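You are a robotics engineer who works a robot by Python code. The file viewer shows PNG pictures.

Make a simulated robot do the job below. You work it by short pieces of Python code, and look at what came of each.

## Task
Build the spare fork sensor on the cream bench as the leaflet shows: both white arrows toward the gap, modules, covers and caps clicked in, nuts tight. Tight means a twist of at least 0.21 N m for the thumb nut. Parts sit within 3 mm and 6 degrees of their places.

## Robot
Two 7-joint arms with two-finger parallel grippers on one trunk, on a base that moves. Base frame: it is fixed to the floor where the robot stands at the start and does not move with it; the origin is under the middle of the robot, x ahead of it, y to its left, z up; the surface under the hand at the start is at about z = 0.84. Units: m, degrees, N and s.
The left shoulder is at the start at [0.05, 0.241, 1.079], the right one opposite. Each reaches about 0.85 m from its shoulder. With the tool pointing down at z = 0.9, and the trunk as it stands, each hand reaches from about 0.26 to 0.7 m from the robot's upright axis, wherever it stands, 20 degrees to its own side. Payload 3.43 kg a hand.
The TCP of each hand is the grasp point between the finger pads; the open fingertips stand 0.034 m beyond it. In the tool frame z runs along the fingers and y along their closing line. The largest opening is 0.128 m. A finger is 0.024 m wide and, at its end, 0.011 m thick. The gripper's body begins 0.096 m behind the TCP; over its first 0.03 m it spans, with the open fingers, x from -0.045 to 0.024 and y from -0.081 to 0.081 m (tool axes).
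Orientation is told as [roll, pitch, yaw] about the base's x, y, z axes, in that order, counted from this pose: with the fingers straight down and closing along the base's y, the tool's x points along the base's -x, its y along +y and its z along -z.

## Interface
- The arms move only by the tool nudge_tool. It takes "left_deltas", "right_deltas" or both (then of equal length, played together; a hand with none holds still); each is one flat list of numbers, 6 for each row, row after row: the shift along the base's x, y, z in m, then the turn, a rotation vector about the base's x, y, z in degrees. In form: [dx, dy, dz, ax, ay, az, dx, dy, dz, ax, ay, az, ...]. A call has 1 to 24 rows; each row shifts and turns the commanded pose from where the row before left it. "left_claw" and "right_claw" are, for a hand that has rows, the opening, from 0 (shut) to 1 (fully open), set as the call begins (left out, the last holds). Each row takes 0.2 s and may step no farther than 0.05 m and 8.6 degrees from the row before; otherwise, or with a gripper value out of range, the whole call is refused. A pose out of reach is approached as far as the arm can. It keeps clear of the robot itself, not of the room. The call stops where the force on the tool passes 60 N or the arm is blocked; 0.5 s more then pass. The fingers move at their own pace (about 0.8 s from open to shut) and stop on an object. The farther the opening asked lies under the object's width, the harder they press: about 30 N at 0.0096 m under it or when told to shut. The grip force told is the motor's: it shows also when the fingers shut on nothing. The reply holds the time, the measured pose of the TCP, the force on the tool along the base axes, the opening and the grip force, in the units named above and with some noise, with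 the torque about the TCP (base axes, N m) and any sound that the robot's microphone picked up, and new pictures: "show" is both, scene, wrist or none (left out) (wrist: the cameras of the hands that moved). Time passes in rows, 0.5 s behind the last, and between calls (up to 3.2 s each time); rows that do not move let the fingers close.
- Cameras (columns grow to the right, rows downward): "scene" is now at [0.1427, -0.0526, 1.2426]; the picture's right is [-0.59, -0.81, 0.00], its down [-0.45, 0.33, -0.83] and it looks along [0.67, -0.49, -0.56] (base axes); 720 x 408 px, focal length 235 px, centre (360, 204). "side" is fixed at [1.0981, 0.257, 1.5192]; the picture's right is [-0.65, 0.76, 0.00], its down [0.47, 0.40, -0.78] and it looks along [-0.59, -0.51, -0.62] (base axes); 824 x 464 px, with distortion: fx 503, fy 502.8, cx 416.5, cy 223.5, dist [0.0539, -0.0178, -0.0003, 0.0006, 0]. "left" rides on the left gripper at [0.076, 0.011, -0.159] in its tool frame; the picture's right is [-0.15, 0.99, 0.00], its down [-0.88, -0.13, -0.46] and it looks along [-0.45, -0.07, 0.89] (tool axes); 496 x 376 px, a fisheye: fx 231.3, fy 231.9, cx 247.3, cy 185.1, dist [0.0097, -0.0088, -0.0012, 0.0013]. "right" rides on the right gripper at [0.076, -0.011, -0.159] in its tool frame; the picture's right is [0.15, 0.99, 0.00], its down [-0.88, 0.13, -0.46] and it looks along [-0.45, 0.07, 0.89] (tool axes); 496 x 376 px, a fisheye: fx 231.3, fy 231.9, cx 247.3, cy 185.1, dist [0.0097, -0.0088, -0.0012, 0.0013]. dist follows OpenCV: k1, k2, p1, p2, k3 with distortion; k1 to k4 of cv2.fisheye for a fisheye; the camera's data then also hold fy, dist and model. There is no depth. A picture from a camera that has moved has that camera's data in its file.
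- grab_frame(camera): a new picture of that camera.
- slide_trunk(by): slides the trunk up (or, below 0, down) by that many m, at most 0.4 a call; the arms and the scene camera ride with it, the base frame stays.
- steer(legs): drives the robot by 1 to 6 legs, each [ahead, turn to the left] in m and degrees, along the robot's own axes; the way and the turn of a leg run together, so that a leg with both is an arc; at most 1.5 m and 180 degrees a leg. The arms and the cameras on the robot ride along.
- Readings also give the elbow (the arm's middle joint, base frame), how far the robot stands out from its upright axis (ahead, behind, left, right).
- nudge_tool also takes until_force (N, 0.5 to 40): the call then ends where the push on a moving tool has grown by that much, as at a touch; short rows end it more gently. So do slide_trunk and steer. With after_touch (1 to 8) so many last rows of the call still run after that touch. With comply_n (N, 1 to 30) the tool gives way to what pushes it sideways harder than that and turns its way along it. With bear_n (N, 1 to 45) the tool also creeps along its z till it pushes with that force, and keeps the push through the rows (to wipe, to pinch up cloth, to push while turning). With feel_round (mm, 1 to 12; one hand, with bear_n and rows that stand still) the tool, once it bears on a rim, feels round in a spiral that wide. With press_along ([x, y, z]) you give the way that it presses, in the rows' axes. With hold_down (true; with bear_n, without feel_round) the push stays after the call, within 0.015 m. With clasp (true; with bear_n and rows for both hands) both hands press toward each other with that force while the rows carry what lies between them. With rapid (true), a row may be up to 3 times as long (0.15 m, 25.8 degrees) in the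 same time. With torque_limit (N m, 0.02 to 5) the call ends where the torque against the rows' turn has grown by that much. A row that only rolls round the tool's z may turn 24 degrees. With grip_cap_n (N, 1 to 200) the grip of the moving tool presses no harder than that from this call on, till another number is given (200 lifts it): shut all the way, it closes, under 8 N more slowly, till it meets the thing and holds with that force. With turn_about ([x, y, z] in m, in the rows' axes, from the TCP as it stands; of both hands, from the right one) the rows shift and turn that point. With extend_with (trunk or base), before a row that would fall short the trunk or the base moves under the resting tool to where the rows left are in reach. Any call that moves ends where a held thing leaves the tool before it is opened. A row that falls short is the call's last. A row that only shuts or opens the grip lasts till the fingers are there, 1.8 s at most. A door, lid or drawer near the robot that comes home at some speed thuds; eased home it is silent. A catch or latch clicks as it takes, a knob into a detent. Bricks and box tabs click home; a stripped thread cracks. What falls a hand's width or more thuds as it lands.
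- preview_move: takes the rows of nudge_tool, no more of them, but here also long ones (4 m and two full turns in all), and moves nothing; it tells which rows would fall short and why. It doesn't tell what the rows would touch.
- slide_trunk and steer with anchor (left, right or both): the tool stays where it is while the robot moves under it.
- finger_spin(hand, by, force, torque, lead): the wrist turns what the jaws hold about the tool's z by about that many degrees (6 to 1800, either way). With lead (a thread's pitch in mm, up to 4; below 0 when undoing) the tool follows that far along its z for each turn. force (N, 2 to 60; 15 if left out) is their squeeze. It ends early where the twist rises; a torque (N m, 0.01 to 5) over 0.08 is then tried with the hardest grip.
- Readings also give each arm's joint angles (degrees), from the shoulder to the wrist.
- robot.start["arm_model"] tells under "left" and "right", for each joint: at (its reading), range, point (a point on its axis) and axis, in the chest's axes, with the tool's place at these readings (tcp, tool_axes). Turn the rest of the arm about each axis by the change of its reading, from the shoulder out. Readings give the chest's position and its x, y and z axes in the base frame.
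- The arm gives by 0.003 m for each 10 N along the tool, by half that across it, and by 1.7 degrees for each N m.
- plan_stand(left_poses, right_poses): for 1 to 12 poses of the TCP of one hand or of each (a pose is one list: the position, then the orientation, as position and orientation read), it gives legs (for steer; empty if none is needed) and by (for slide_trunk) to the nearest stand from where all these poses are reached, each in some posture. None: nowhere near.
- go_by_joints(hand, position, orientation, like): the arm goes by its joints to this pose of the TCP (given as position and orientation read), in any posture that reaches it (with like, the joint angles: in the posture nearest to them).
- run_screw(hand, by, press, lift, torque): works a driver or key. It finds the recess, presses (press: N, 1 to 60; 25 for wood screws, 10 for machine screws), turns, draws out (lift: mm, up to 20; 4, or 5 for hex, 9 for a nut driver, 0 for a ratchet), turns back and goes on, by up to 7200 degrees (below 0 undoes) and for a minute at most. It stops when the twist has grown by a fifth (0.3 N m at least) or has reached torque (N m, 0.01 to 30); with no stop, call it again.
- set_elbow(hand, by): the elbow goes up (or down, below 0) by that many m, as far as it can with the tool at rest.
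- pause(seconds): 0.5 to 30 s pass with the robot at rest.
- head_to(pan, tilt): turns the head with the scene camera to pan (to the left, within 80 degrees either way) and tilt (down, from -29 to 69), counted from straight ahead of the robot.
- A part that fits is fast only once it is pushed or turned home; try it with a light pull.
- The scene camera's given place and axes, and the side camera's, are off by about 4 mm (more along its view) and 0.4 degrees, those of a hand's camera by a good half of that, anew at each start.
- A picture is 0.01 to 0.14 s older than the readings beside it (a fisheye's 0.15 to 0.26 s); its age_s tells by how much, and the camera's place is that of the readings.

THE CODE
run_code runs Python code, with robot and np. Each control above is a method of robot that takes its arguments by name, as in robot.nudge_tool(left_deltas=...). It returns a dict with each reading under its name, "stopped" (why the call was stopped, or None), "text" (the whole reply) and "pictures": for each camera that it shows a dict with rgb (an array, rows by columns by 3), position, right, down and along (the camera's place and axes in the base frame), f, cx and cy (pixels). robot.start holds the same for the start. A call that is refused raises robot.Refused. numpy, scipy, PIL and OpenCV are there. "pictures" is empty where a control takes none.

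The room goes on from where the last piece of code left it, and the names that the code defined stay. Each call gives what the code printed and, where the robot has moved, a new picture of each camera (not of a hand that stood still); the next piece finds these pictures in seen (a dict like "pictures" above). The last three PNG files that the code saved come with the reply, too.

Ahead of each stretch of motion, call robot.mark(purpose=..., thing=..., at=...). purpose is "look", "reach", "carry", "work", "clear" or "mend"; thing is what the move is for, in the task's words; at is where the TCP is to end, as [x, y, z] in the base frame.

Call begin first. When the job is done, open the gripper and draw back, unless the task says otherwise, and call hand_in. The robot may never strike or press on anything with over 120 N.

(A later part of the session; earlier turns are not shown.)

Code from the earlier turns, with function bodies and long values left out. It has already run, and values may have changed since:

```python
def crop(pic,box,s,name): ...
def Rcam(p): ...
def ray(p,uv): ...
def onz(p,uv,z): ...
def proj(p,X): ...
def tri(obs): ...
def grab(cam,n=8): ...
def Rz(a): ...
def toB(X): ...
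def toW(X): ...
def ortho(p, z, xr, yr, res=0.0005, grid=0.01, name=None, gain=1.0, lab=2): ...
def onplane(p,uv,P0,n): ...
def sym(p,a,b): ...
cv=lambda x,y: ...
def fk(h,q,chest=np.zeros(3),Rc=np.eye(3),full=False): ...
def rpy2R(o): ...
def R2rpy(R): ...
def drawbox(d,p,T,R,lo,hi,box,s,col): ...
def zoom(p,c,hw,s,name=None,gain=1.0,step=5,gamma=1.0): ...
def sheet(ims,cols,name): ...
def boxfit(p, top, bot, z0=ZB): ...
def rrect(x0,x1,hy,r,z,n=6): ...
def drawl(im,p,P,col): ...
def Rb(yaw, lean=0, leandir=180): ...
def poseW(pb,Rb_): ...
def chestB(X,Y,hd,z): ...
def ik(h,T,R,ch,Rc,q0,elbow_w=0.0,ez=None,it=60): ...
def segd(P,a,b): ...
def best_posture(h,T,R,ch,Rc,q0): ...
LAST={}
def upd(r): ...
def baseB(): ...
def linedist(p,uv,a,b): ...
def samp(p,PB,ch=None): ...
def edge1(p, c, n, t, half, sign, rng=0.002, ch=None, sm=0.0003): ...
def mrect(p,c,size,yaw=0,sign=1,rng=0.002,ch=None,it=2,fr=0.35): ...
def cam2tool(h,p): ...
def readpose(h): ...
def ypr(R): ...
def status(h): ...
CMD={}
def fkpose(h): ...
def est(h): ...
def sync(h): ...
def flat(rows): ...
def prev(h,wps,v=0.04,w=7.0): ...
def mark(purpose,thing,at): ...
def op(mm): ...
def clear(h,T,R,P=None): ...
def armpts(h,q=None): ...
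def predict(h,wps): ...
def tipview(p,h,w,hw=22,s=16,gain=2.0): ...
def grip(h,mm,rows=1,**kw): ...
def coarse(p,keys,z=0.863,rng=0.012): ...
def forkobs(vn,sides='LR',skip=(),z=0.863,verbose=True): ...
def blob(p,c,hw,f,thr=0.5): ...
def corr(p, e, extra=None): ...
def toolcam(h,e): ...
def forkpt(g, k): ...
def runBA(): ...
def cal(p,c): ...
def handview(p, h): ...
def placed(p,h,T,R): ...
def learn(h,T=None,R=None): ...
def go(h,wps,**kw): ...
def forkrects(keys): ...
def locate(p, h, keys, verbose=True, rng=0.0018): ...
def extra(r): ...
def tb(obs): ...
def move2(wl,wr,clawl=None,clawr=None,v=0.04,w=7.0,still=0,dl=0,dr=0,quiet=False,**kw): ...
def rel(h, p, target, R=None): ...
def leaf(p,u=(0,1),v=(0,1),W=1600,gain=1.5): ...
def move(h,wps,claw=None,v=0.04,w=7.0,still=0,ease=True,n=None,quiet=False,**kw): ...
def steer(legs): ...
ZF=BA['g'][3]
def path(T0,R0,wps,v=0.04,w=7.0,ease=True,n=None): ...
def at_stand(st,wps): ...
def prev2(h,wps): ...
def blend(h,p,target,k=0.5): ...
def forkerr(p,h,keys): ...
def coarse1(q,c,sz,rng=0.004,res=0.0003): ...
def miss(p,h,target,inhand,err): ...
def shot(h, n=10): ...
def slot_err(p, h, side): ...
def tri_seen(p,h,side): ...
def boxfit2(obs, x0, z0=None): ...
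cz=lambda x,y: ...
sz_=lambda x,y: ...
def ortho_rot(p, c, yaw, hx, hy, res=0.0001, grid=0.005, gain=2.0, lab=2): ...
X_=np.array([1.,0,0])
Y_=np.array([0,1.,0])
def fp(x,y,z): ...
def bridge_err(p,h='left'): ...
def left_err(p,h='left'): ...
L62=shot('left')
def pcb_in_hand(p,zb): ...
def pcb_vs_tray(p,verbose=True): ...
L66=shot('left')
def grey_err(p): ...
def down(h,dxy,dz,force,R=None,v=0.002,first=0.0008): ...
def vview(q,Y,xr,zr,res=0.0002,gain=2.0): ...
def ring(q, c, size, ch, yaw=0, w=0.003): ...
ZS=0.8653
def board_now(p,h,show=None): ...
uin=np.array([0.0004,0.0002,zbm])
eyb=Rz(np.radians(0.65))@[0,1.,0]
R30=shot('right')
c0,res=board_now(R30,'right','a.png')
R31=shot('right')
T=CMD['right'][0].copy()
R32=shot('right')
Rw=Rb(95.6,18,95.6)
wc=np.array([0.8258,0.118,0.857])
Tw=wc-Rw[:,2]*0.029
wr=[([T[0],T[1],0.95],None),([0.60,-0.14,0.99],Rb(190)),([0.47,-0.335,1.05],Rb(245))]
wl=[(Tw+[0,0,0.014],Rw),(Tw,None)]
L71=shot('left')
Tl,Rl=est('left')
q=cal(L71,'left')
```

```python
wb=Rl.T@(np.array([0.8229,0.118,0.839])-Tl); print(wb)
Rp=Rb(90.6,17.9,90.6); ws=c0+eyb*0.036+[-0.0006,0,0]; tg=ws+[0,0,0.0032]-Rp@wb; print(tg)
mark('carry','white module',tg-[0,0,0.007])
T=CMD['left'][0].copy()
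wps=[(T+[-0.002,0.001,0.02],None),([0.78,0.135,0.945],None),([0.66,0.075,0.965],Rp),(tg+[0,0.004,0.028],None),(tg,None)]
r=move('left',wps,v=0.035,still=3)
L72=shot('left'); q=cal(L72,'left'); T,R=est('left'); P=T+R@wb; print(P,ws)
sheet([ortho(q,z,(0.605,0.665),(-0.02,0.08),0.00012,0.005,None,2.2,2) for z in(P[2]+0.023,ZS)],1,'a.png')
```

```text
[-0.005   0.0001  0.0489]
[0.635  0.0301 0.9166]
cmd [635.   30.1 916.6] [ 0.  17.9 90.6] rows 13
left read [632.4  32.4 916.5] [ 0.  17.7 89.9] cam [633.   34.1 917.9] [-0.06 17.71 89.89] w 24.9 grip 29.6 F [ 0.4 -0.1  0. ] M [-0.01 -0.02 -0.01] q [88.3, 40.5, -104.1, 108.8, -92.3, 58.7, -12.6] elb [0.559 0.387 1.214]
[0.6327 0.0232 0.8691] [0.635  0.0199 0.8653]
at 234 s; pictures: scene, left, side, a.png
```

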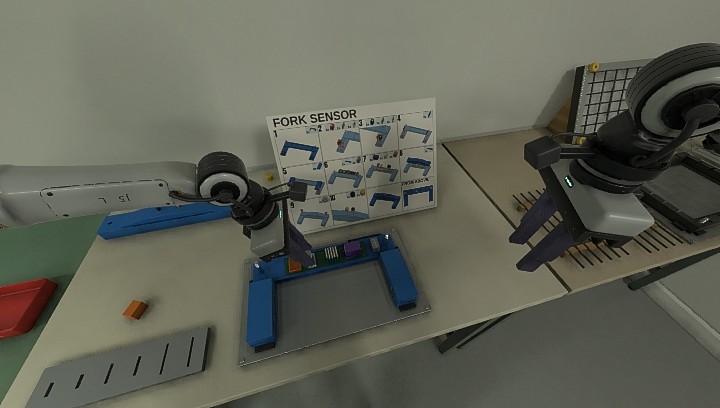

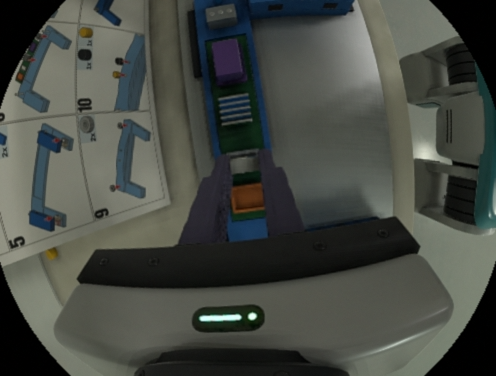

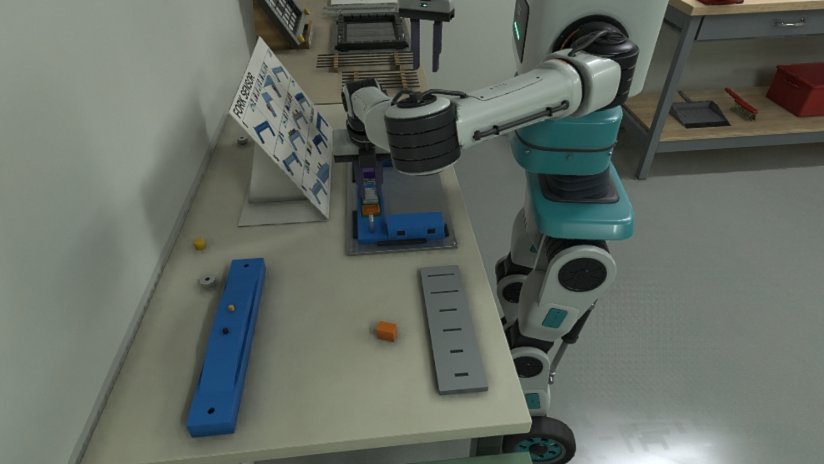

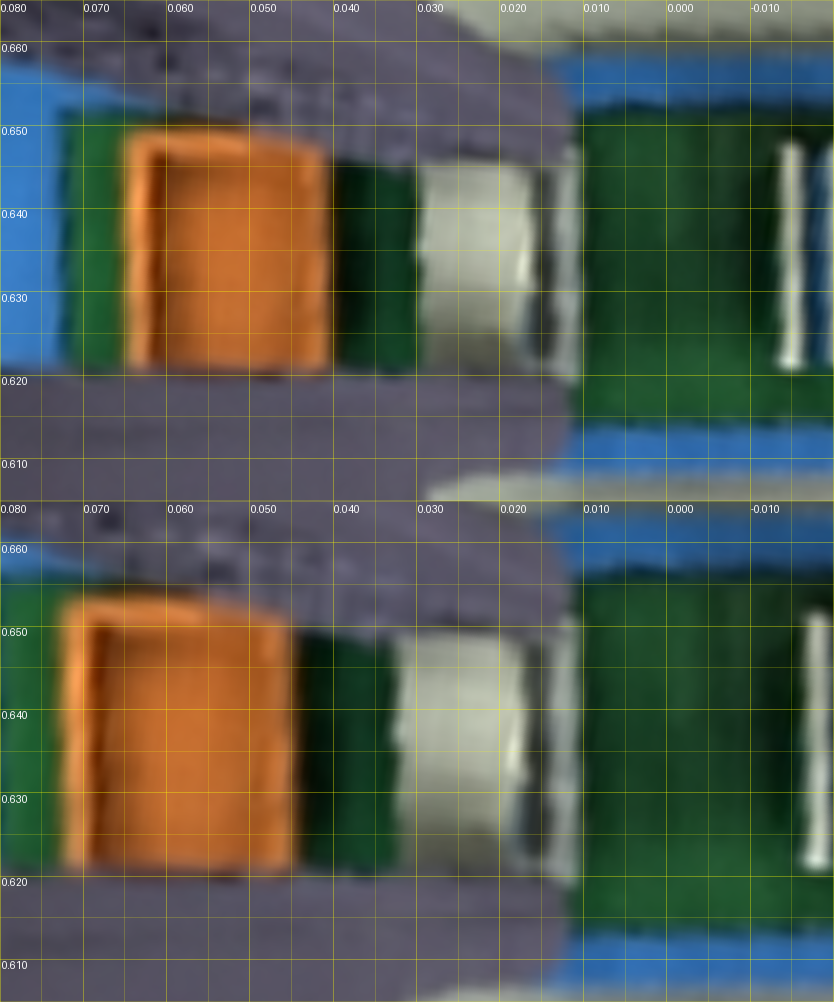

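```python
def white_err(p):
    q=cal(p,'left'); fy=np.radians(0.6); ex=Rz(fy)@[1.,0,0]; ey=Rz(fy)@[0,1.,0]; ch=[1,0,0]
    wo=-edge1(q,ws-ey*0.0095,-ey,ex,0.008,-1,0.002,ch)[0]
    wi=edge1(q,ws-ey*0.0065,ey,ex,0.008,-1,0.0015,ch)[0]
    xe=[edge1(q,ws-ey*0.0088+ex*0.0165,ex,ey,0.0003,-1,0.002,ch)[0],-edge1(q,ws-ey*0.0088-ex*0.0165,-ex,ey,0.0003,-1,0.002,ch)[0]]
    o=ws+ey*0.038
    ol=[edge1(q,o+ey*0.0135,ey,ex,0.008,-1,0.002,ch)[0],-edge1(q,o-ey*0.0135,-ey,ex,0.008,-1,0.002,ch)[0]]
    ob=edge1(q,o+ex*0.0185+ey*0.008,ex,ey,0.003,-1,0.002,ch)[0]
    t=np.r_[ws[:2],ZF]-ey*0.018
    tr=[edge1(q,t+ex*0.0225,ex,ey,0.005,1,0.002,[0,0,1])[0],-edge1(q,t-ex*0.0225,-ex,ey,0.005,1,0.002,[0,0,1])[0]]
    for n,v in(('wall outer/inner y',[wo,wi]),('wall ends x',xe),('orange y',ol),('orange back x',[ob]),('tray x',tr)): print(n,(np.array(v)*1e3).round(2))
    T,R=cam2tool('left',p); P=T+R@wb; e=np.array([np.mean([np.mean(xe),ob,np.mean(tr)]),np.mean([wo,np.mean(ol)]),0])
    print('to go',((ws+e-P)*1e3).round(2),ypr(R)); return ws+e-P
white_err(L72)
T=CMD['left'][0].copy()
r=move('left',[(T+[0.0018,-0.0027,-0.0012],Rb(91.1,17.9,91.1))],v=0.002,still=3,ease=False)
L73=shot('left'); d=white_err(L73); q=cal(L73,'left'); T,R=est('left'); P=T+R@wb
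sheet([ortho(q,z,(0.605,0.665),(-0.02,0.08),0.00012,0.005,None,2.2,2) for z in(P[2]+0.023,ZS)],1,'a.png')
```

```text
wall outer/inner y [0.19 0.62]
wall ends x [-0.52  0.17]
orange y [1.03 0.36]
orange back x [0.3]
tray x [ 0.11 -0.03]
to go [ 2.39 -2.86 -3.81] [-0.03 17.7  89.9 ]
cmd [636.8  27.4 915.4] [-0.  17.9 91.1] rows 5
left read [635.6  28.9 915. ] [-0.1 17.7 90.4] cam [634.4  30.  917. ] [ 0.07 17.72 90.47] w 24.9 grip 29.9 F [ 0.1 -0.6 -0.5] M [ 0.02 -0.01 -0.03] q [88.2, 39.7, -104.0, 108.2, -92.6, 58.6, -11.8] elb [0.56  0.383 1.214]
wall outer/inner y [0.34 0.  ]
wall ends x [-2.04  0.22]
orange y [1.12 0.56]
orange back x [0.65]
tray x [0.01 0.21]
to go [-0.06  1.09 -2.59] [-0.01 17.71 90.43]
at 235 s; pictures: scene, left, side, a.png
```

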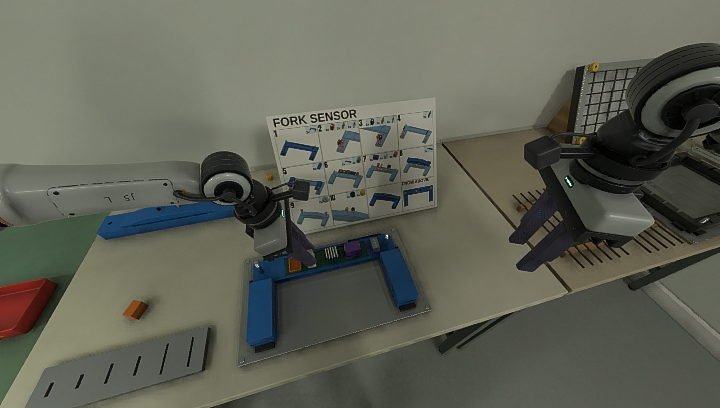

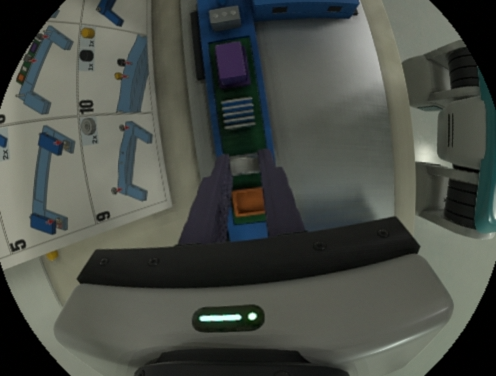

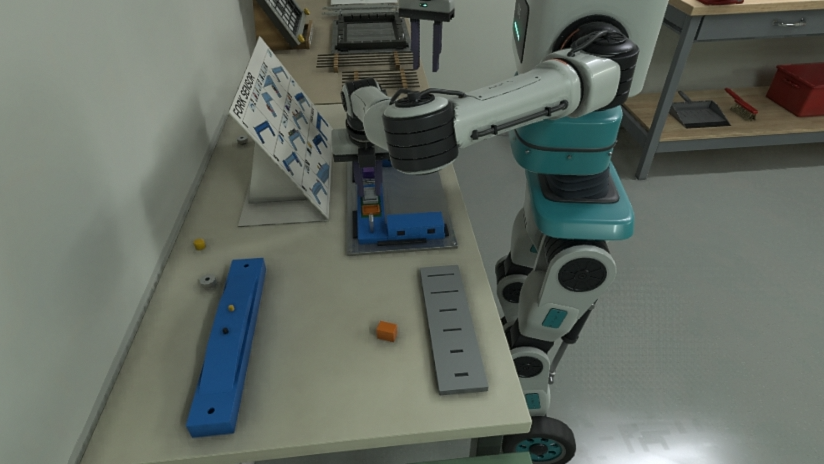

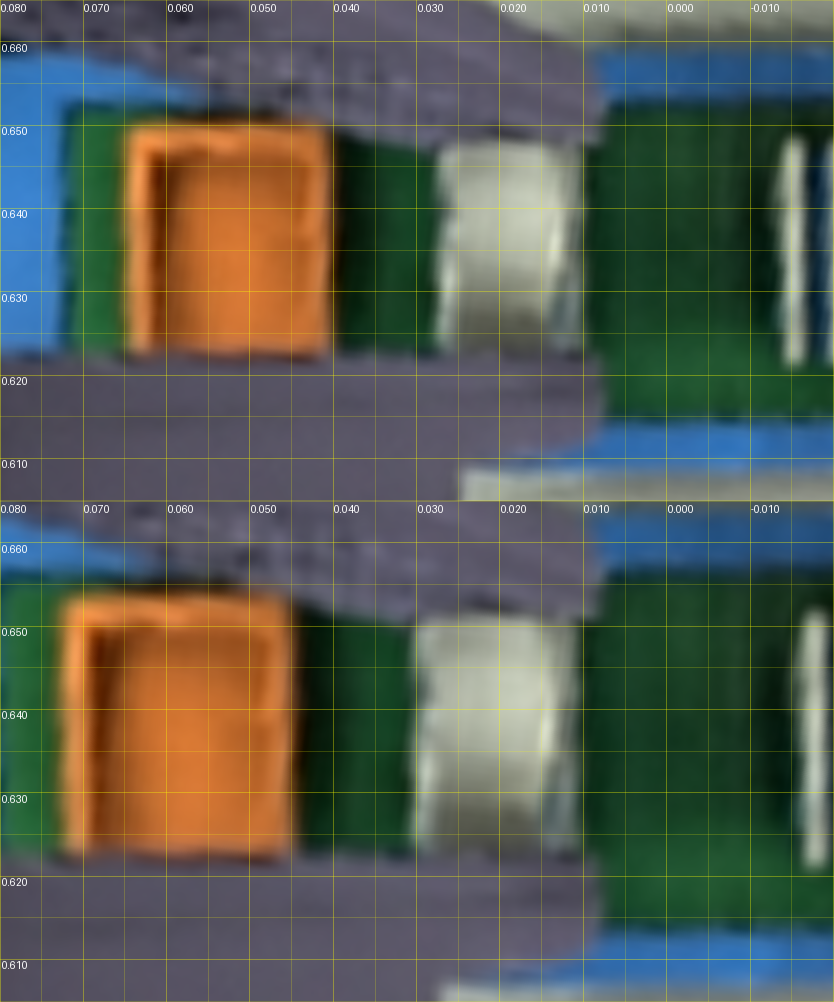

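```python
mark('work','white module',CMD['left'][0]-[0,0,0.007])
r=down('left',np.array([0.0001,0.0010]),0.013,7,first=0.0005)
L74=shot('left'); d=white_err(L74); q=cal(L74,'left'); T,R=est('left'); P=T+R@wb
sheet([ortho(q,z,(0.605,0.665),(-0.02,0.08),0.00012,0.005,None,2.2,2) for z in(P[2]+0.023,ZS)],1,'a.png')
```

```text
['heard: snap', "stopped in row 7 (left hand): the force on the tool changed by as much as was asked; the commanded pose now lies on the row's line, as far along as the tool got"]
cmd [635.3  30.6 908.4] [-0.17 17.81 90.29] rows 7
left read [635.9  30.3 907.5] [-0.2 17.8 90.2] cam [634.8  30.8 909.4] [-0.14 17.82 90.37] w 24.9 grip 29.7 F [-0.8  0.1  1.2] M [-0.01  0.    0.  ] q [87.3, 39.7, -104.3, 107.8, -93.4, 58.0, -12.0] elb [0.559 0.382 1.21 ]
wall outer/inner y [ 0.24 -0.69]
wall ends x [0.24 0.54]
orange y [0.87 0.4 ]
orange back x [0.91]
tray x [-0.19 -0.18]
to go [-0.08 -0.09  4.94] [-0.17 17.81 90.29]
at 237 s; pictures: scene, left, side, a.png
```

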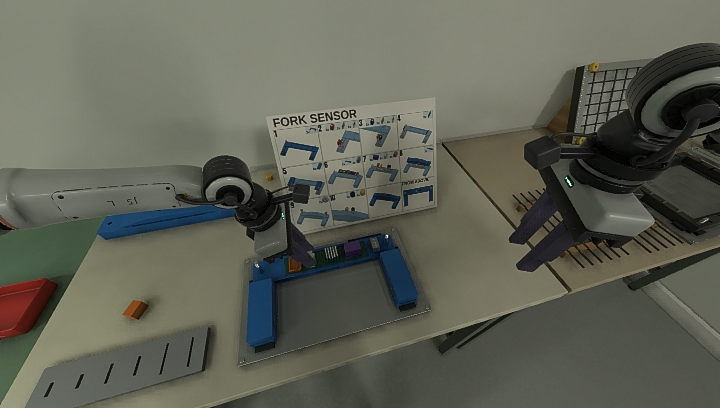

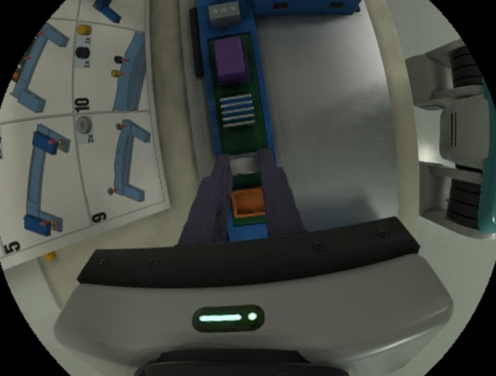

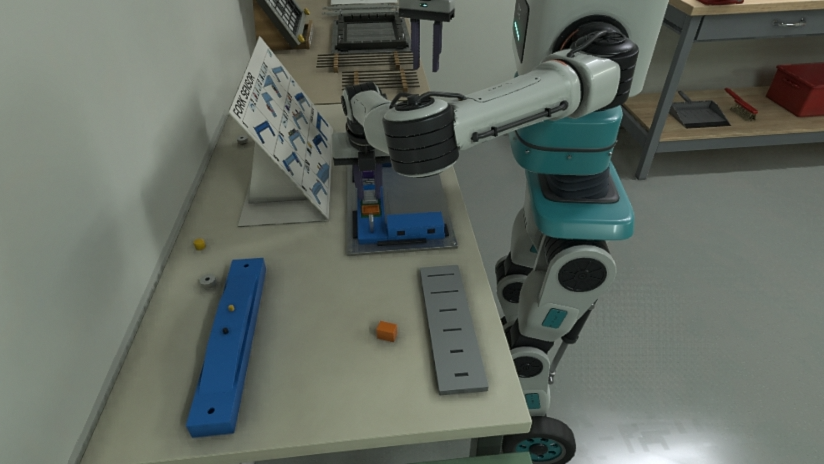

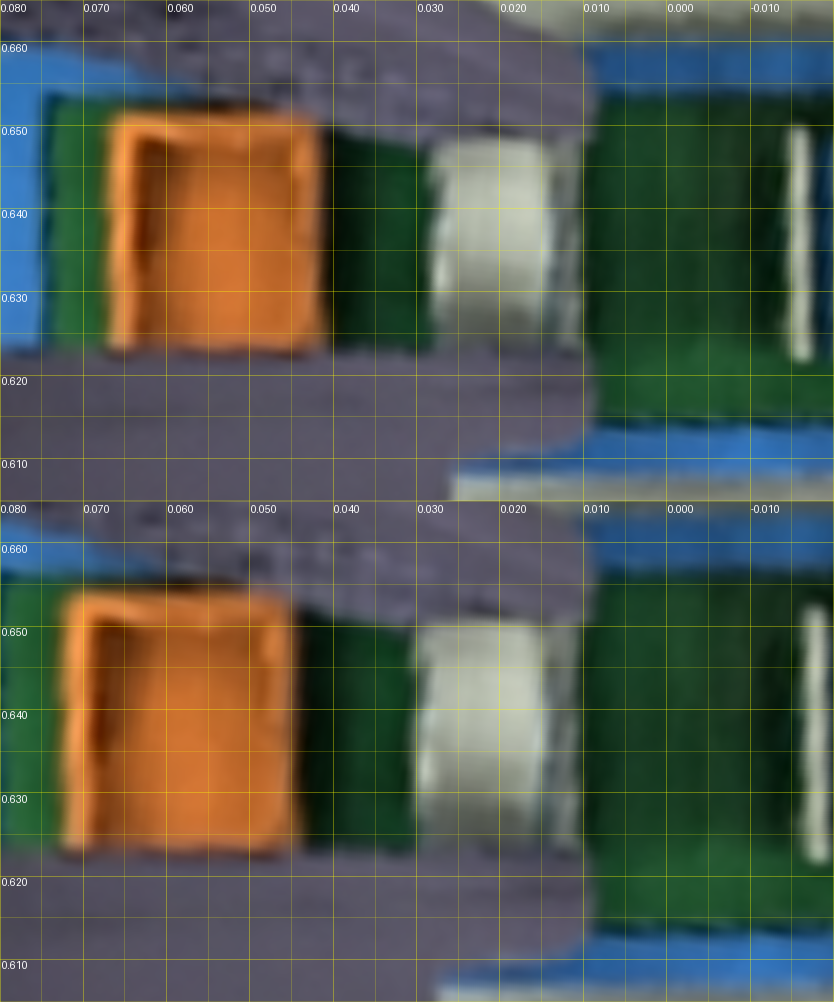

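```python
T=CMD['left'][0].copy()
r=move('left',[(T+[0,0,0.002],None)],v=0.003,ease=False,still=2)
L75=shot('left'); d=white_err(L75)
r=move('left',[(T,None)],v=0.003,ease=False,quiet=True)
S4=grab('side',8); C11=grab('scene',8)
ims=[ortho_rot(cal(p,h),[0.614,0.389,0.863],-21,0.03,0.03,0.00015,0.005,1.6) for p,h in((S4,'side'),(C11,'scene'),(L62,'left'),(L66,'left'))]
sheet(ims,2,'a.png')
sheet([zoom(x,(245,165),(30,20),10,gain=2.5) for x in(L74,L75)],2,'b.png')
```

```text
cmd [636.9  28.4 910.4] [-0.  17.9 91.1] rows 3
left read [635.1  30.3 910. ] [ 0.  17.5 90.4] cam [635.3  29.7 909.6] [-0.07 17.63 90.37] w 24.9 grip 30.1 F [-0.2 -0.6 -0.2] M [ 0.04  0.02 -0.02] q [87.4, 39.6, -104.1, 107.7, -93.1, 58.4, -12.1] elb [0.561 0.384 1.212]
wall outer/inner y [-0.18 -1.03]
wall ends x [0.31 0.49]
orange y [1.03 0.36]
orange back x [0.79]
tray x [-0.29 -0.46]
to go [0.06 0.06 3.65] [-0.03 17.57 90.38]
at 239 s; pictures: scene, side, a.png, b.png
```

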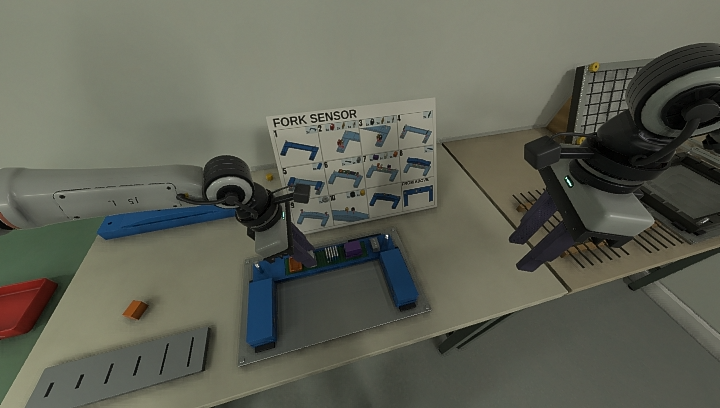

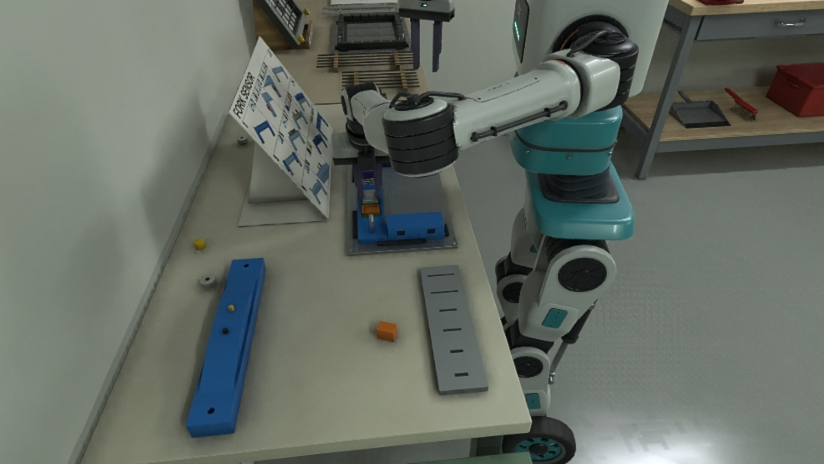

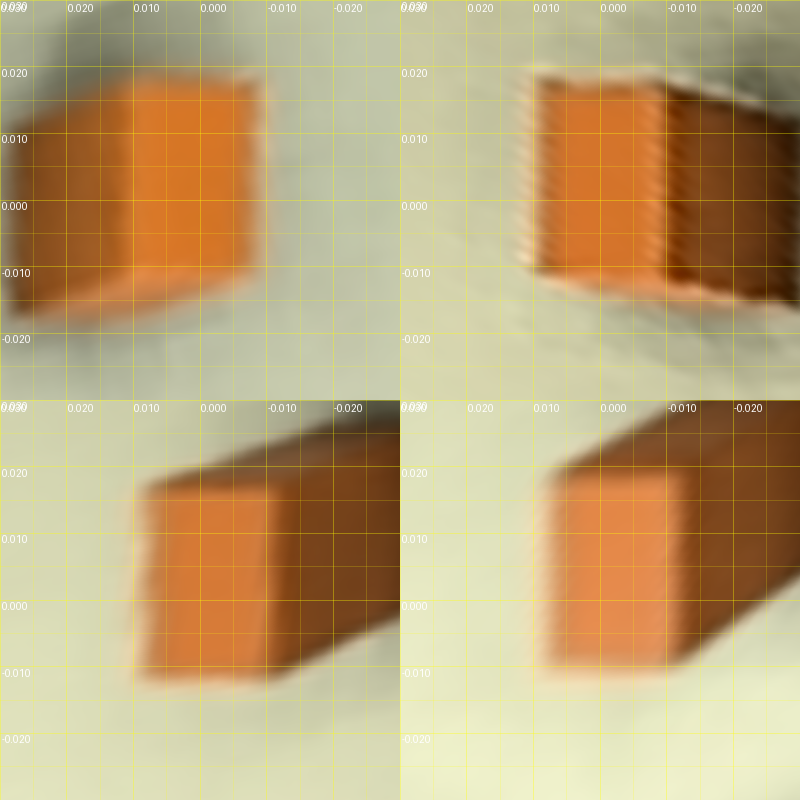

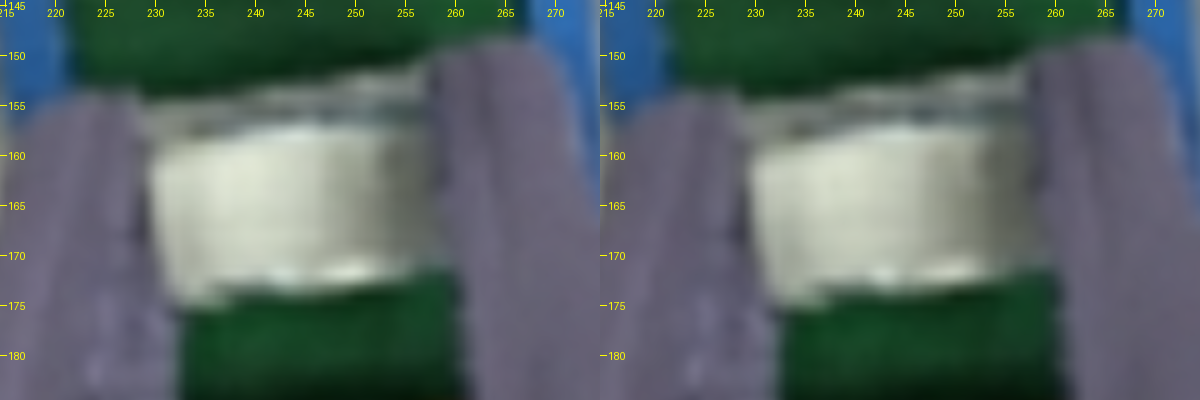

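```python
T=CMD['left'][0].copy()
mark('clear','white module',T+[0,0.01,0.045])
r=grip('left',40)
oc=np.array([0.617,0.3876])
mark('reach','orange module',[oc[0],oc[1],0.886])
wps=[(T+[0,0.004,0.04],None),([0.632,0.10,0.965],Rb(87,13,87)),([0.62,0.34,0.945],Rb(68)),([oc[0],oc[1],0.92],None),([oc[0],oc[1],0.905],None)]
r=move('left',wps,v=0.04,still=1)
L76=shot('left'); q=cal(L76,'left')
ortho_rot(q,[oc[0],oc[1],0.863],-22,0.03,0.03,0.00012,0.005,1.6).save('a.png'); print(cam2tool('left',L76)[0])
```

```text
left read [635.7  29.5 908.6] [-0.1 17.8 90.4] cam [635.2  29.6 909.2] [-0.16 17.79 90.39] w 39.8 grip 0.1 F [ 0.1 -0.9  0.5] M [ 0.01 -0.06  0.  ] q [87.2, 39.5, -104.2, 107.7, -93.4, 58.1, -12.0] elb [0.561 0.383 1.213]
cmd [617.  387.6 905. ] [ 0.  0. 68.] rows 13
left read [614.4 390.3 904.2] [ 0.1 -0.3 67.4] cam [614.4 390.6 905.1] [ 0.14 -0.24 67.48] w 39.8 grip 0.2 F [-0.2 -0.6  0.2] M [0.01 0.02 0.02] q [89.2, 86.7, -106.3, 112.2, -96.9, 74.4, -76.3] elb [0.37  0.544 1.224]
[0.6144 0.3904 0.9046]
at 242 s; pictures: scene, left, side, a.png
```

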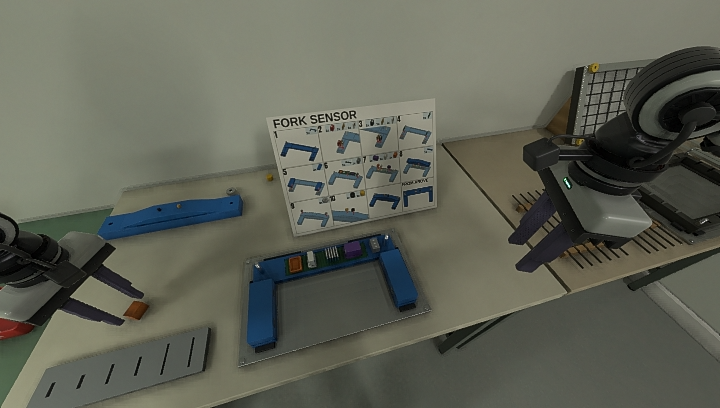

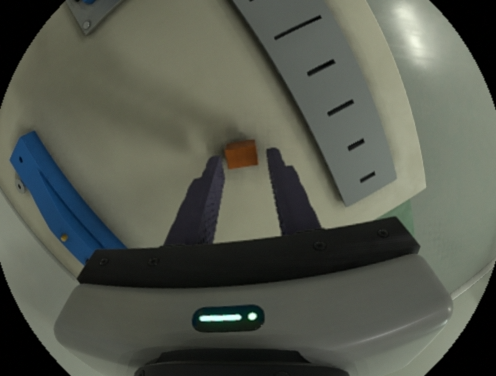

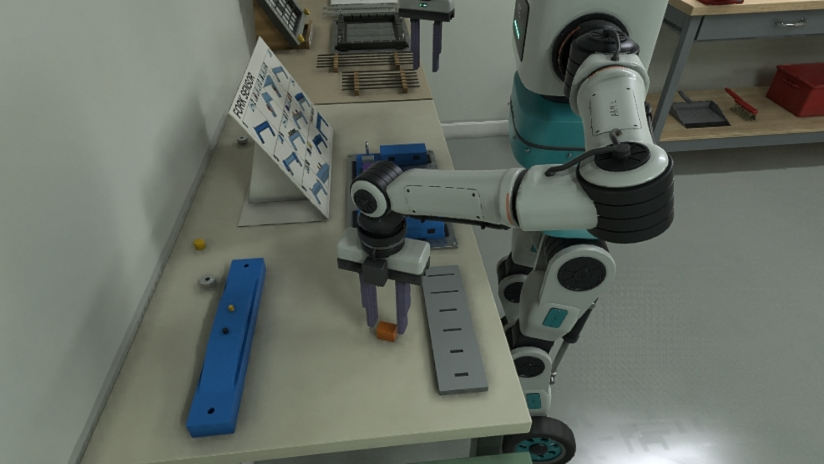

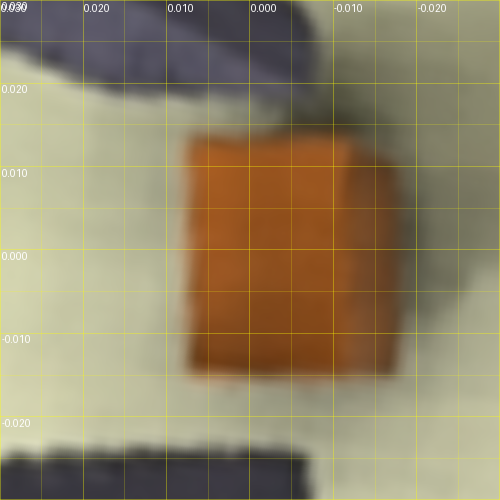

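```python
r=move('left',[([0.6173,0.3846,0.898],Rb(68.3)),([0.6173,0.3846,0.886],None)],v=0.012,quiet=True)
r=grip('left',15,rows=3)
L77=shot('left'); Tl,Rl=est('left'); print(Tl); hl=handview(L77,'left'); zt=0.863-Tl[2]; zbm=0.839-Tl[2]
ims=[ortho(hl,z,(-0.025,0.025),(-0.03,0.03),0.00012,0.005,None,2,2) for z in(zt,zbm)]
c,s,qq=mrect(hl,[0,0,zt],[0.0195,0.029],0,1,0.004,ch=[-1,1,1],it=3); print(c,s)
osk=ws+eyb*0.038+[0.0003,0.0006,0]
if 0.027<LAST['left_width']<0.031:
    tg=osk[:2]-Rz(np.radians(90.6))[:2,:2]@[0,0.0003]
    mark('carry','orange module',[tg[0],tg[1],0.8603-zbm])
    T=CMD['left'][0].copy()
    wps=[(T+[0,0,0.02],None),([0.62,0.34,0.95],Rb(71)),([0.633,0.14,0.968],Rb(90.9)),([tg[0],tg[1]+0.012,0.96],None),([tg[0],tg[1],0.94],None),([tg[0],tg[1],ZS+0.0032-zbm],None)]
    r=move('left',wps,v=0.035,still=3)
    L78=shot('left'); hl=handview(L78,'left'); T,R=est('left')
    ims+=[ortho(hl,z,(-0.025,0.025),(-0.03,0.03),0.00012,0.005,None,2,2) for z in(zbm,ZS-T[2])]
sheet(ims,2,'a.png')
```

```text
left read [617.3 387.  887. ] [ 0.1 -0.3 67.4] cam [615.6 384.4 886.4] [ 0.08 -0.3  67.46] w 29.0 grip 30.3 F [-0.4  1.1  0.4] M [-0.03  0.01  0.  ] q [87.6, 85.3, -106.9, 111.5, -97.8, 72.4, -75.2] elb [0.377 0.54  1.216]
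[0.6164 0.3857 0.8867]
[ 0.0018 -0.0004 -0.0237] [0.0197 0.0294]
cmd [635.2  58.5 916.2] [ 0.   0.  90.9] rows 16
left read [632.   59.6 914.1] [ 0.2 -0.2 90.2] cam [633.   59.4 915.5] [ 0.23 -0.16 90.27] w 29.1 grip 29.9 F [ 1.3  0.5 -0.8] M [ 0.03 -0.    0.01] q [87.8, 32.6, -100.6, 104.5, -94.7, 79.4, -7.5] elb [0.574 0.35  1.208]
at 248 s; pictures: scene, left, side, a.png
```

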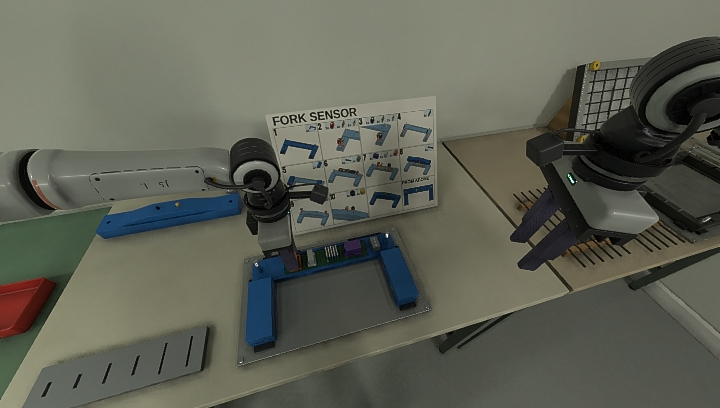

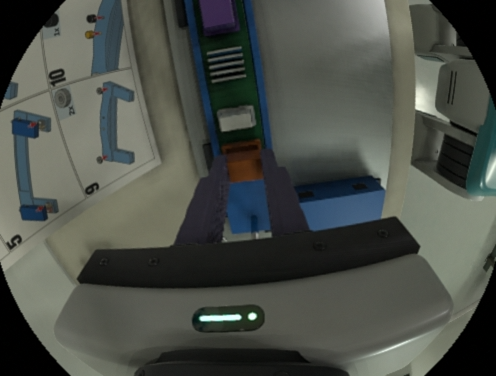

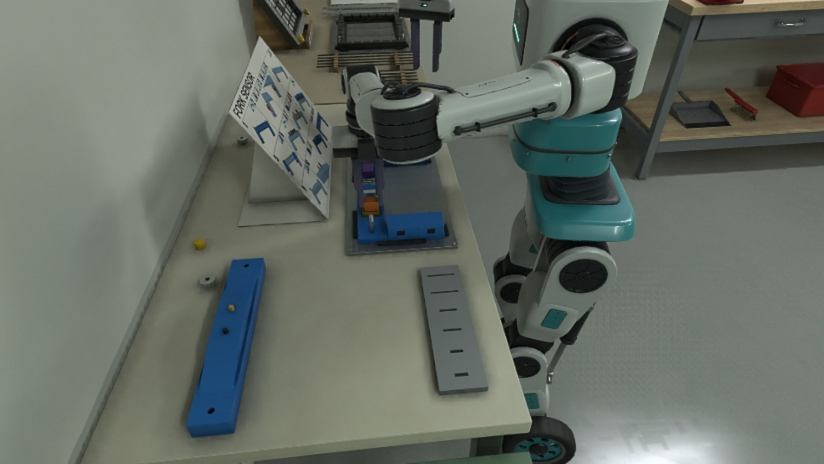

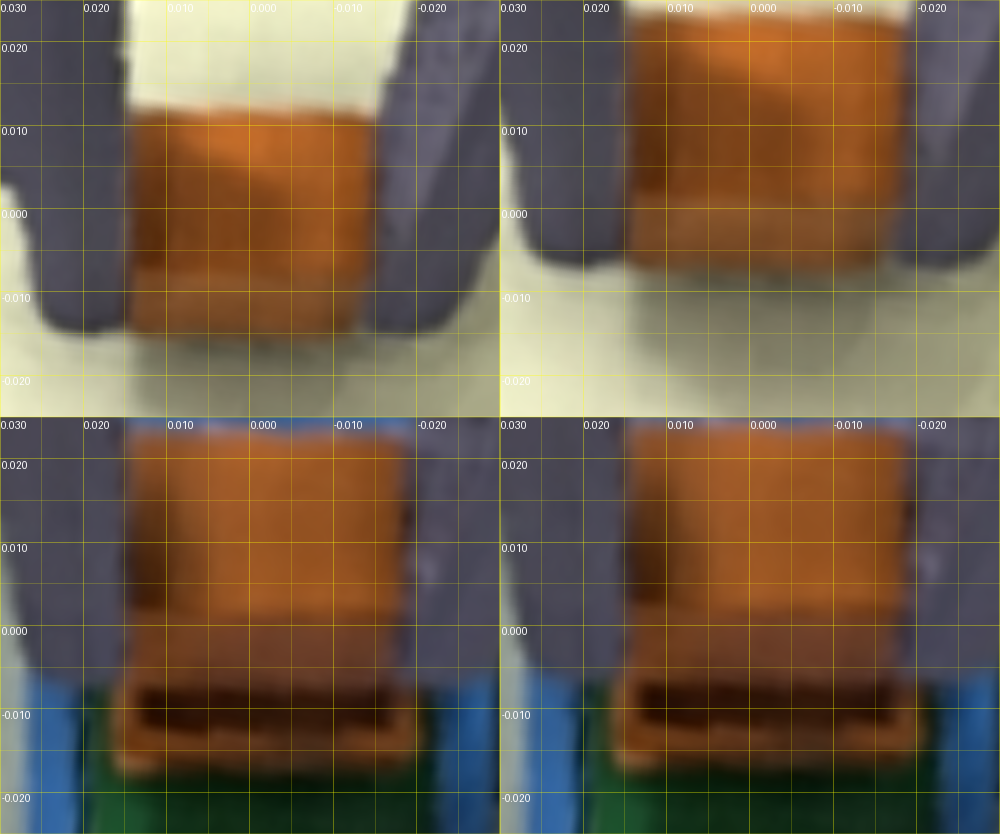

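```python
def orange_err(p):
    T,R=cam2tool('left',p); hl=handview(p,'left'); z=ZS-T[2]; ch=[1,0,0]
    xi=-0.0095-edge1(hl,np.array([-0.0095,0,z]),-X_,Y_,0.008,1,0.0035,ch)[0]
    xo=xi-0.0045
    ya=0.0185+edge1(hl,np.array([xi-0.001,0.0185,z]),Y_,X_,0.001,-1,0.003,[1,-.6,0])[0]; yb=-0.0185-edge1(hl,np.array([xi-0.001,-0.0185,z]),-Y_,X_,0.001,-1,0.003,[1,-.6,0])[0]
    xo=-0.014-edge1(hl,np.array([-0.014,0,z]),-X_,Y_,0.012,-1,0.004,[1,-.6,0])[0]
    print('inner',round(xi*1e3,2),'outer',round(xo*1e3,2),'ends',round(ya*1e3,2),round(yb*1e3,2),'bottom over rim',round((T[2]+zbm-ZS)*1e3,2),ypr(R))
    return hl,z
orange_err(L78)
T=CMD['left'][0].copy()
r=move('left',[(T+[0.0017,-0.0032,0],Rb(91.1))],v=0.002,still=3,ease=False)
L79=shot('left'); hl,z=orange_err(L79)
ortho(hl,z,(-0.025,0.01),(-0.03,0.03),0.00008,0.005,'a.png',2.5,2)
```

```text
inner -12.25 outer -16.91 ends 16.66 -20.83 bottom over rim 1.79 [ 0.22 -0.18 90.23]
cmd [636.9  55.3 916.2] [ 0.   0.  91.1] rows 5
left read [635.8  56.3 913.8] [ 0.2 -0.2 90.2] cam [635.4  56.2 915.2] [ 0.17 -0.38 90.36] w 29.1 grip 30.5 F [-0.5  1.1 -0.4] M [ 0.01  0.02 -0.02] q [87.7, 32.0, -100.5, 103.6, -94.6, 79.4, -7.8] elb [0.576 0.343 1.208]
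inner -10.78 outer -14.04 ends 18.59 -18.0 bottom over rim 1.49 [ 0.18 -0.29 90.28]
at 249 s; pictures: scene, left, side, a.png
```

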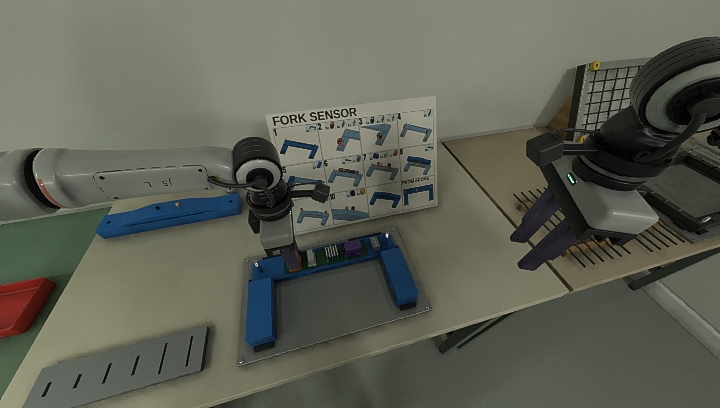

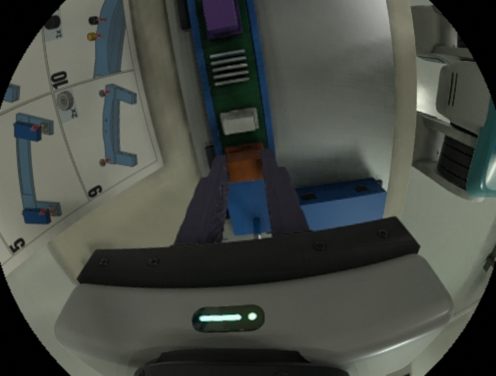

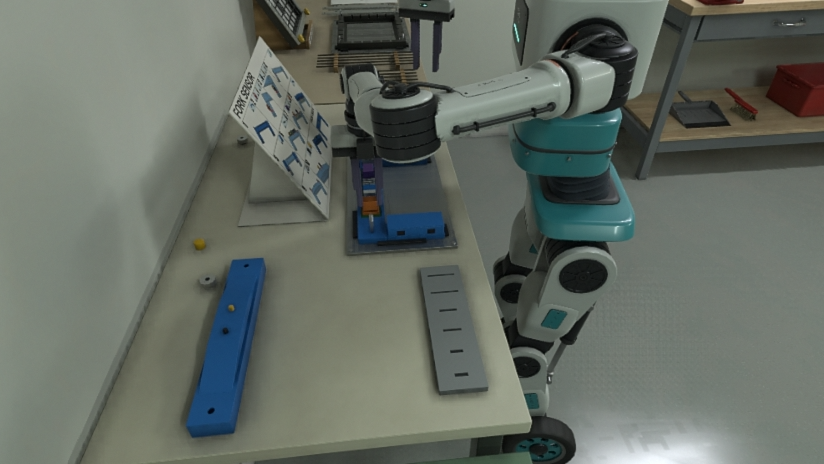

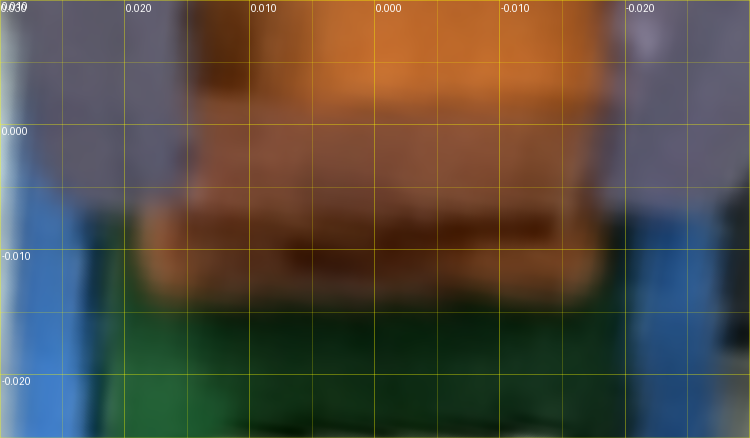

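```python
mark('work','orange module',CMD['left'][0]-[0,0,0.007])
r=down('left',np.array([-0.0002,-0.0011]),0.013,7,first=0.0003)
L80=shot('left'); hl,z=orange_err(L80)
ims=[ortho(hl,z,(-0.025,0.01),(-0.03,0.03),0.0001,0.005,None,2.5,2)]
if any('snap' in x for x in extra(r)):
    T=CMD['left'][0].copy()
    r=move('left',[(T+[0,0,0.0022],None)],v=0.003,ease=False,still=2)
    L81=shot('left'); hl2,z2=orange_err(L81); ims.append(ortho(hl2,z,(-0.025,0.01),(-0.03,0.03),0.0001,0.005,None,2.5,2))
    r=move('left',[(T,None)],v=0.003,ease=False,quiet=True)
sheet(ims,2,'a.png')
```

```text
["stopped in row 7 (left hand): the force on the tool changed by as much as was asked; the commanded pose now lies on the row's line, as far along as the tool got"]
cmd [635.5  55.6 911.9] [-0.2  -0.16 90.26] rows 7
left read [636.2  56.4 912.3] [-0.2 -0.1 90.2] cam [634.8  54.8 911.5] [-0.21 -0.23 90.32] w 29.1 grip 29.9 F [-0.1  0.2  3. ] M [ 0.01 -0.01  0.01] q [87.4, 31.8, -100.6, 103.7, -95.4, 79.1, -7.2] elb [0.577 0.343 1.206]
inner -10.37 outer -13.01 ends 18.88 -17.46 bottom over rim -1.07 [-0.2  -0.16 90.26]
at 251 s; pictures: scene, side, a.png
```

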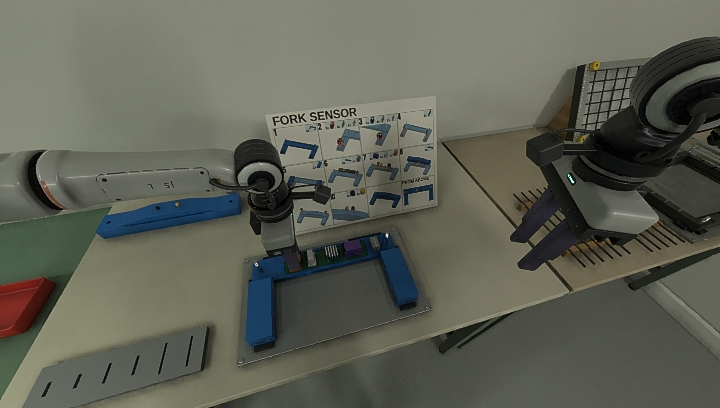

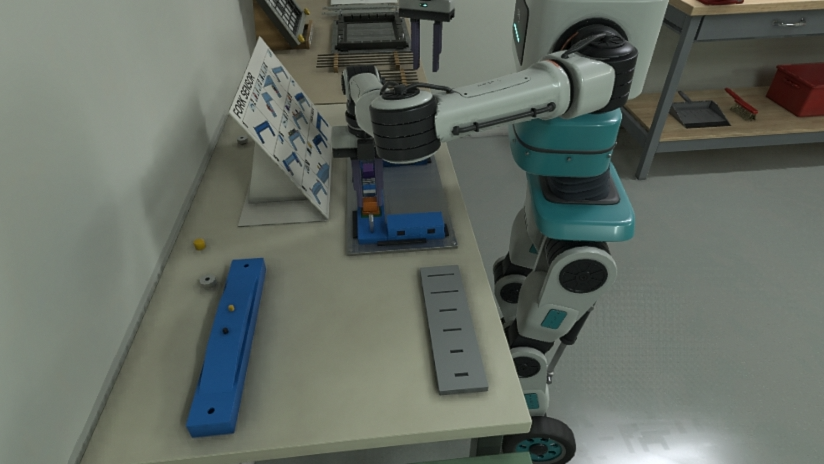

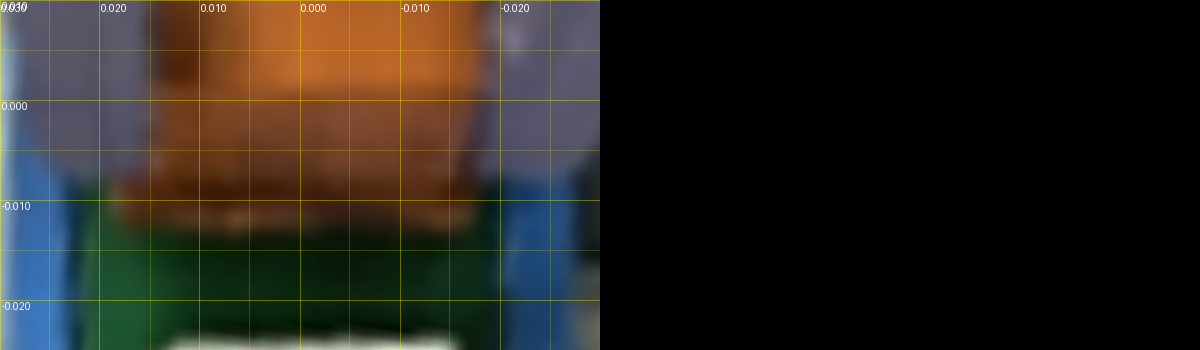

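```python
T=CMD['left'][0].copy()
mark('mend','orange module',T-[0,0,0.004])
r=move('left',[(T+[-0.0007,0,0.0012],None)],v=0.002,ease=False,still=2)
L81=shot('left'); hl,z=orange_err(L81)
ims=[ortho(hl,z,(-0.025,0.01),(-0.03,0.03),0.0001,0.005,None,3,2)]
sheet(ims,1,'a.png')
```

```text
cmd [636.   54.2 913.1] [ 0.   0.  91.1] rows 3
left read [635.9  56.7 912.2] [ 0.3 -0.4 90.4] cam [633.9  55.3 911.4] [ 0.36 -0.37 90.35] w 29.1 grip 29.8 F [-0.6 -0.2  0.1] M [ 0.03 -0.01  0.01] q [87.3, 31.6, -100.5, 103.3, -94.8, 79.4, -7.6] elb [0.577 0.343 1.206]
inner -10.16 outer -13.15 ends 18.32 -18.7 bottom over rim -1.18 [ 0.33 -0.39 90.37]
at 251 s; pictures: scene, side, a.png
```

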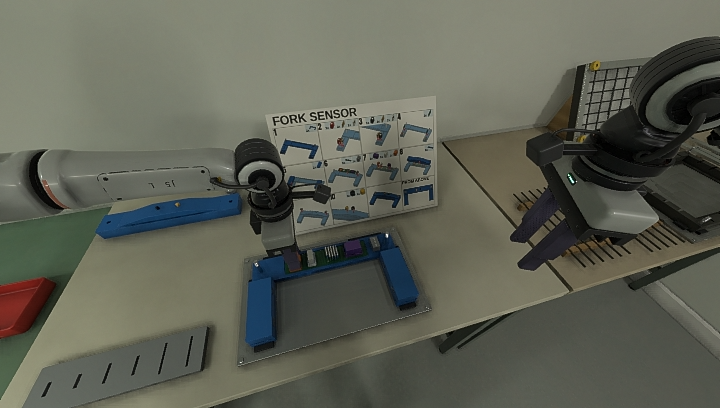

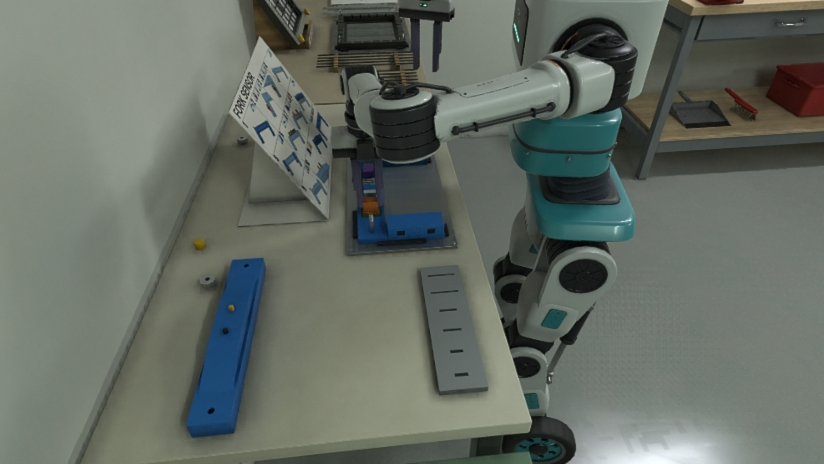

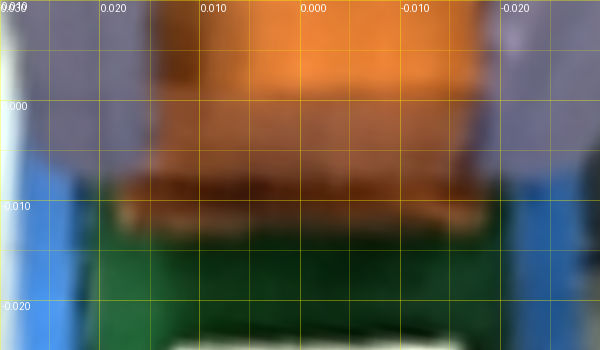

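```python
mark('work','orange module',CMD['left'][0]-[0,0,0.005])
r=down('left',np.array([0.0,-0.0001]),0.011,9,first=0.0003)
L82=shot('left'); hl,z=orange_err(L82)
ims=[ortho(hl,z,(-0.025,0.01),(-0.03,0.03),0.0001,0.005,None,2.5,2)]
if any('snap' in x for x in extra(r)):
    T=CMD['left'][0].copy()
    r=move('left',[(T+[0,0,0.0028],None)],v=0.003,ease=False,still=2)
    L83=shot('left'); hl2,z2=orange_err(L83); ims.append(ortho(hl2,z,(-0.025,0.01),(-0.03,0.03),0.0001,0.005,None,2.5,2))
    r=move('left',[(T,None)],v=0.003,ease=False,quiet=True)
sheet(ims,2,'a.png')
```

```text
['heard: snap', "stopped in row 6 (left hand): the force on the tool changed by as much as was asked; the commanded pose now lies on the row's line, as far along as the tool got"]
cmd [633.8  56.1 907.8] [ 0.14 -0.39 90.26] rows 6
left read [634.1  56.3 907.1] [ 0.1 -0.4 90.3] cam [633.5  56.  908.5] [ 0.17 -0.38 90.22] w 29.1 grip 29.9 F [-0.2  1.1  0.7] M [-0.08 -0.01 -0.03] q [86.8, 31.7, -100.7, 103.4, -95.4, 79.0, -7.6] elb [0.576 0.342 1.207]
inner -10.64 outer -13.59 ends 18.64 -17.87 bottom over rim -5.21 [ 0.14 -0.39 90.26]
cmd [636.   54.1 910.6] [ 0.   0.  91.1] rows 3
left read [635.1  56.  911. ] [ 0.4 -0.6 90.1] cam [634.5  55.6 910.8] [ 0.38 -0.54 90.11] w 29.1 grip 30.2 F [-0.4 -0.8 -1. ] M [ 0.14  0.03 -0.12] q [87.1, 31.5, -100.5, 103.1, -94.9, 79.5, -7.9] elb [0.577 0.341 1.206]
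inner -9.5 outer -12.21 ends 18.67 -18.4 bottom over rim -2.12 [ 0.39 -0.57 90.1 ]
at 254 s; pictures: scene, left, side, a.png
```

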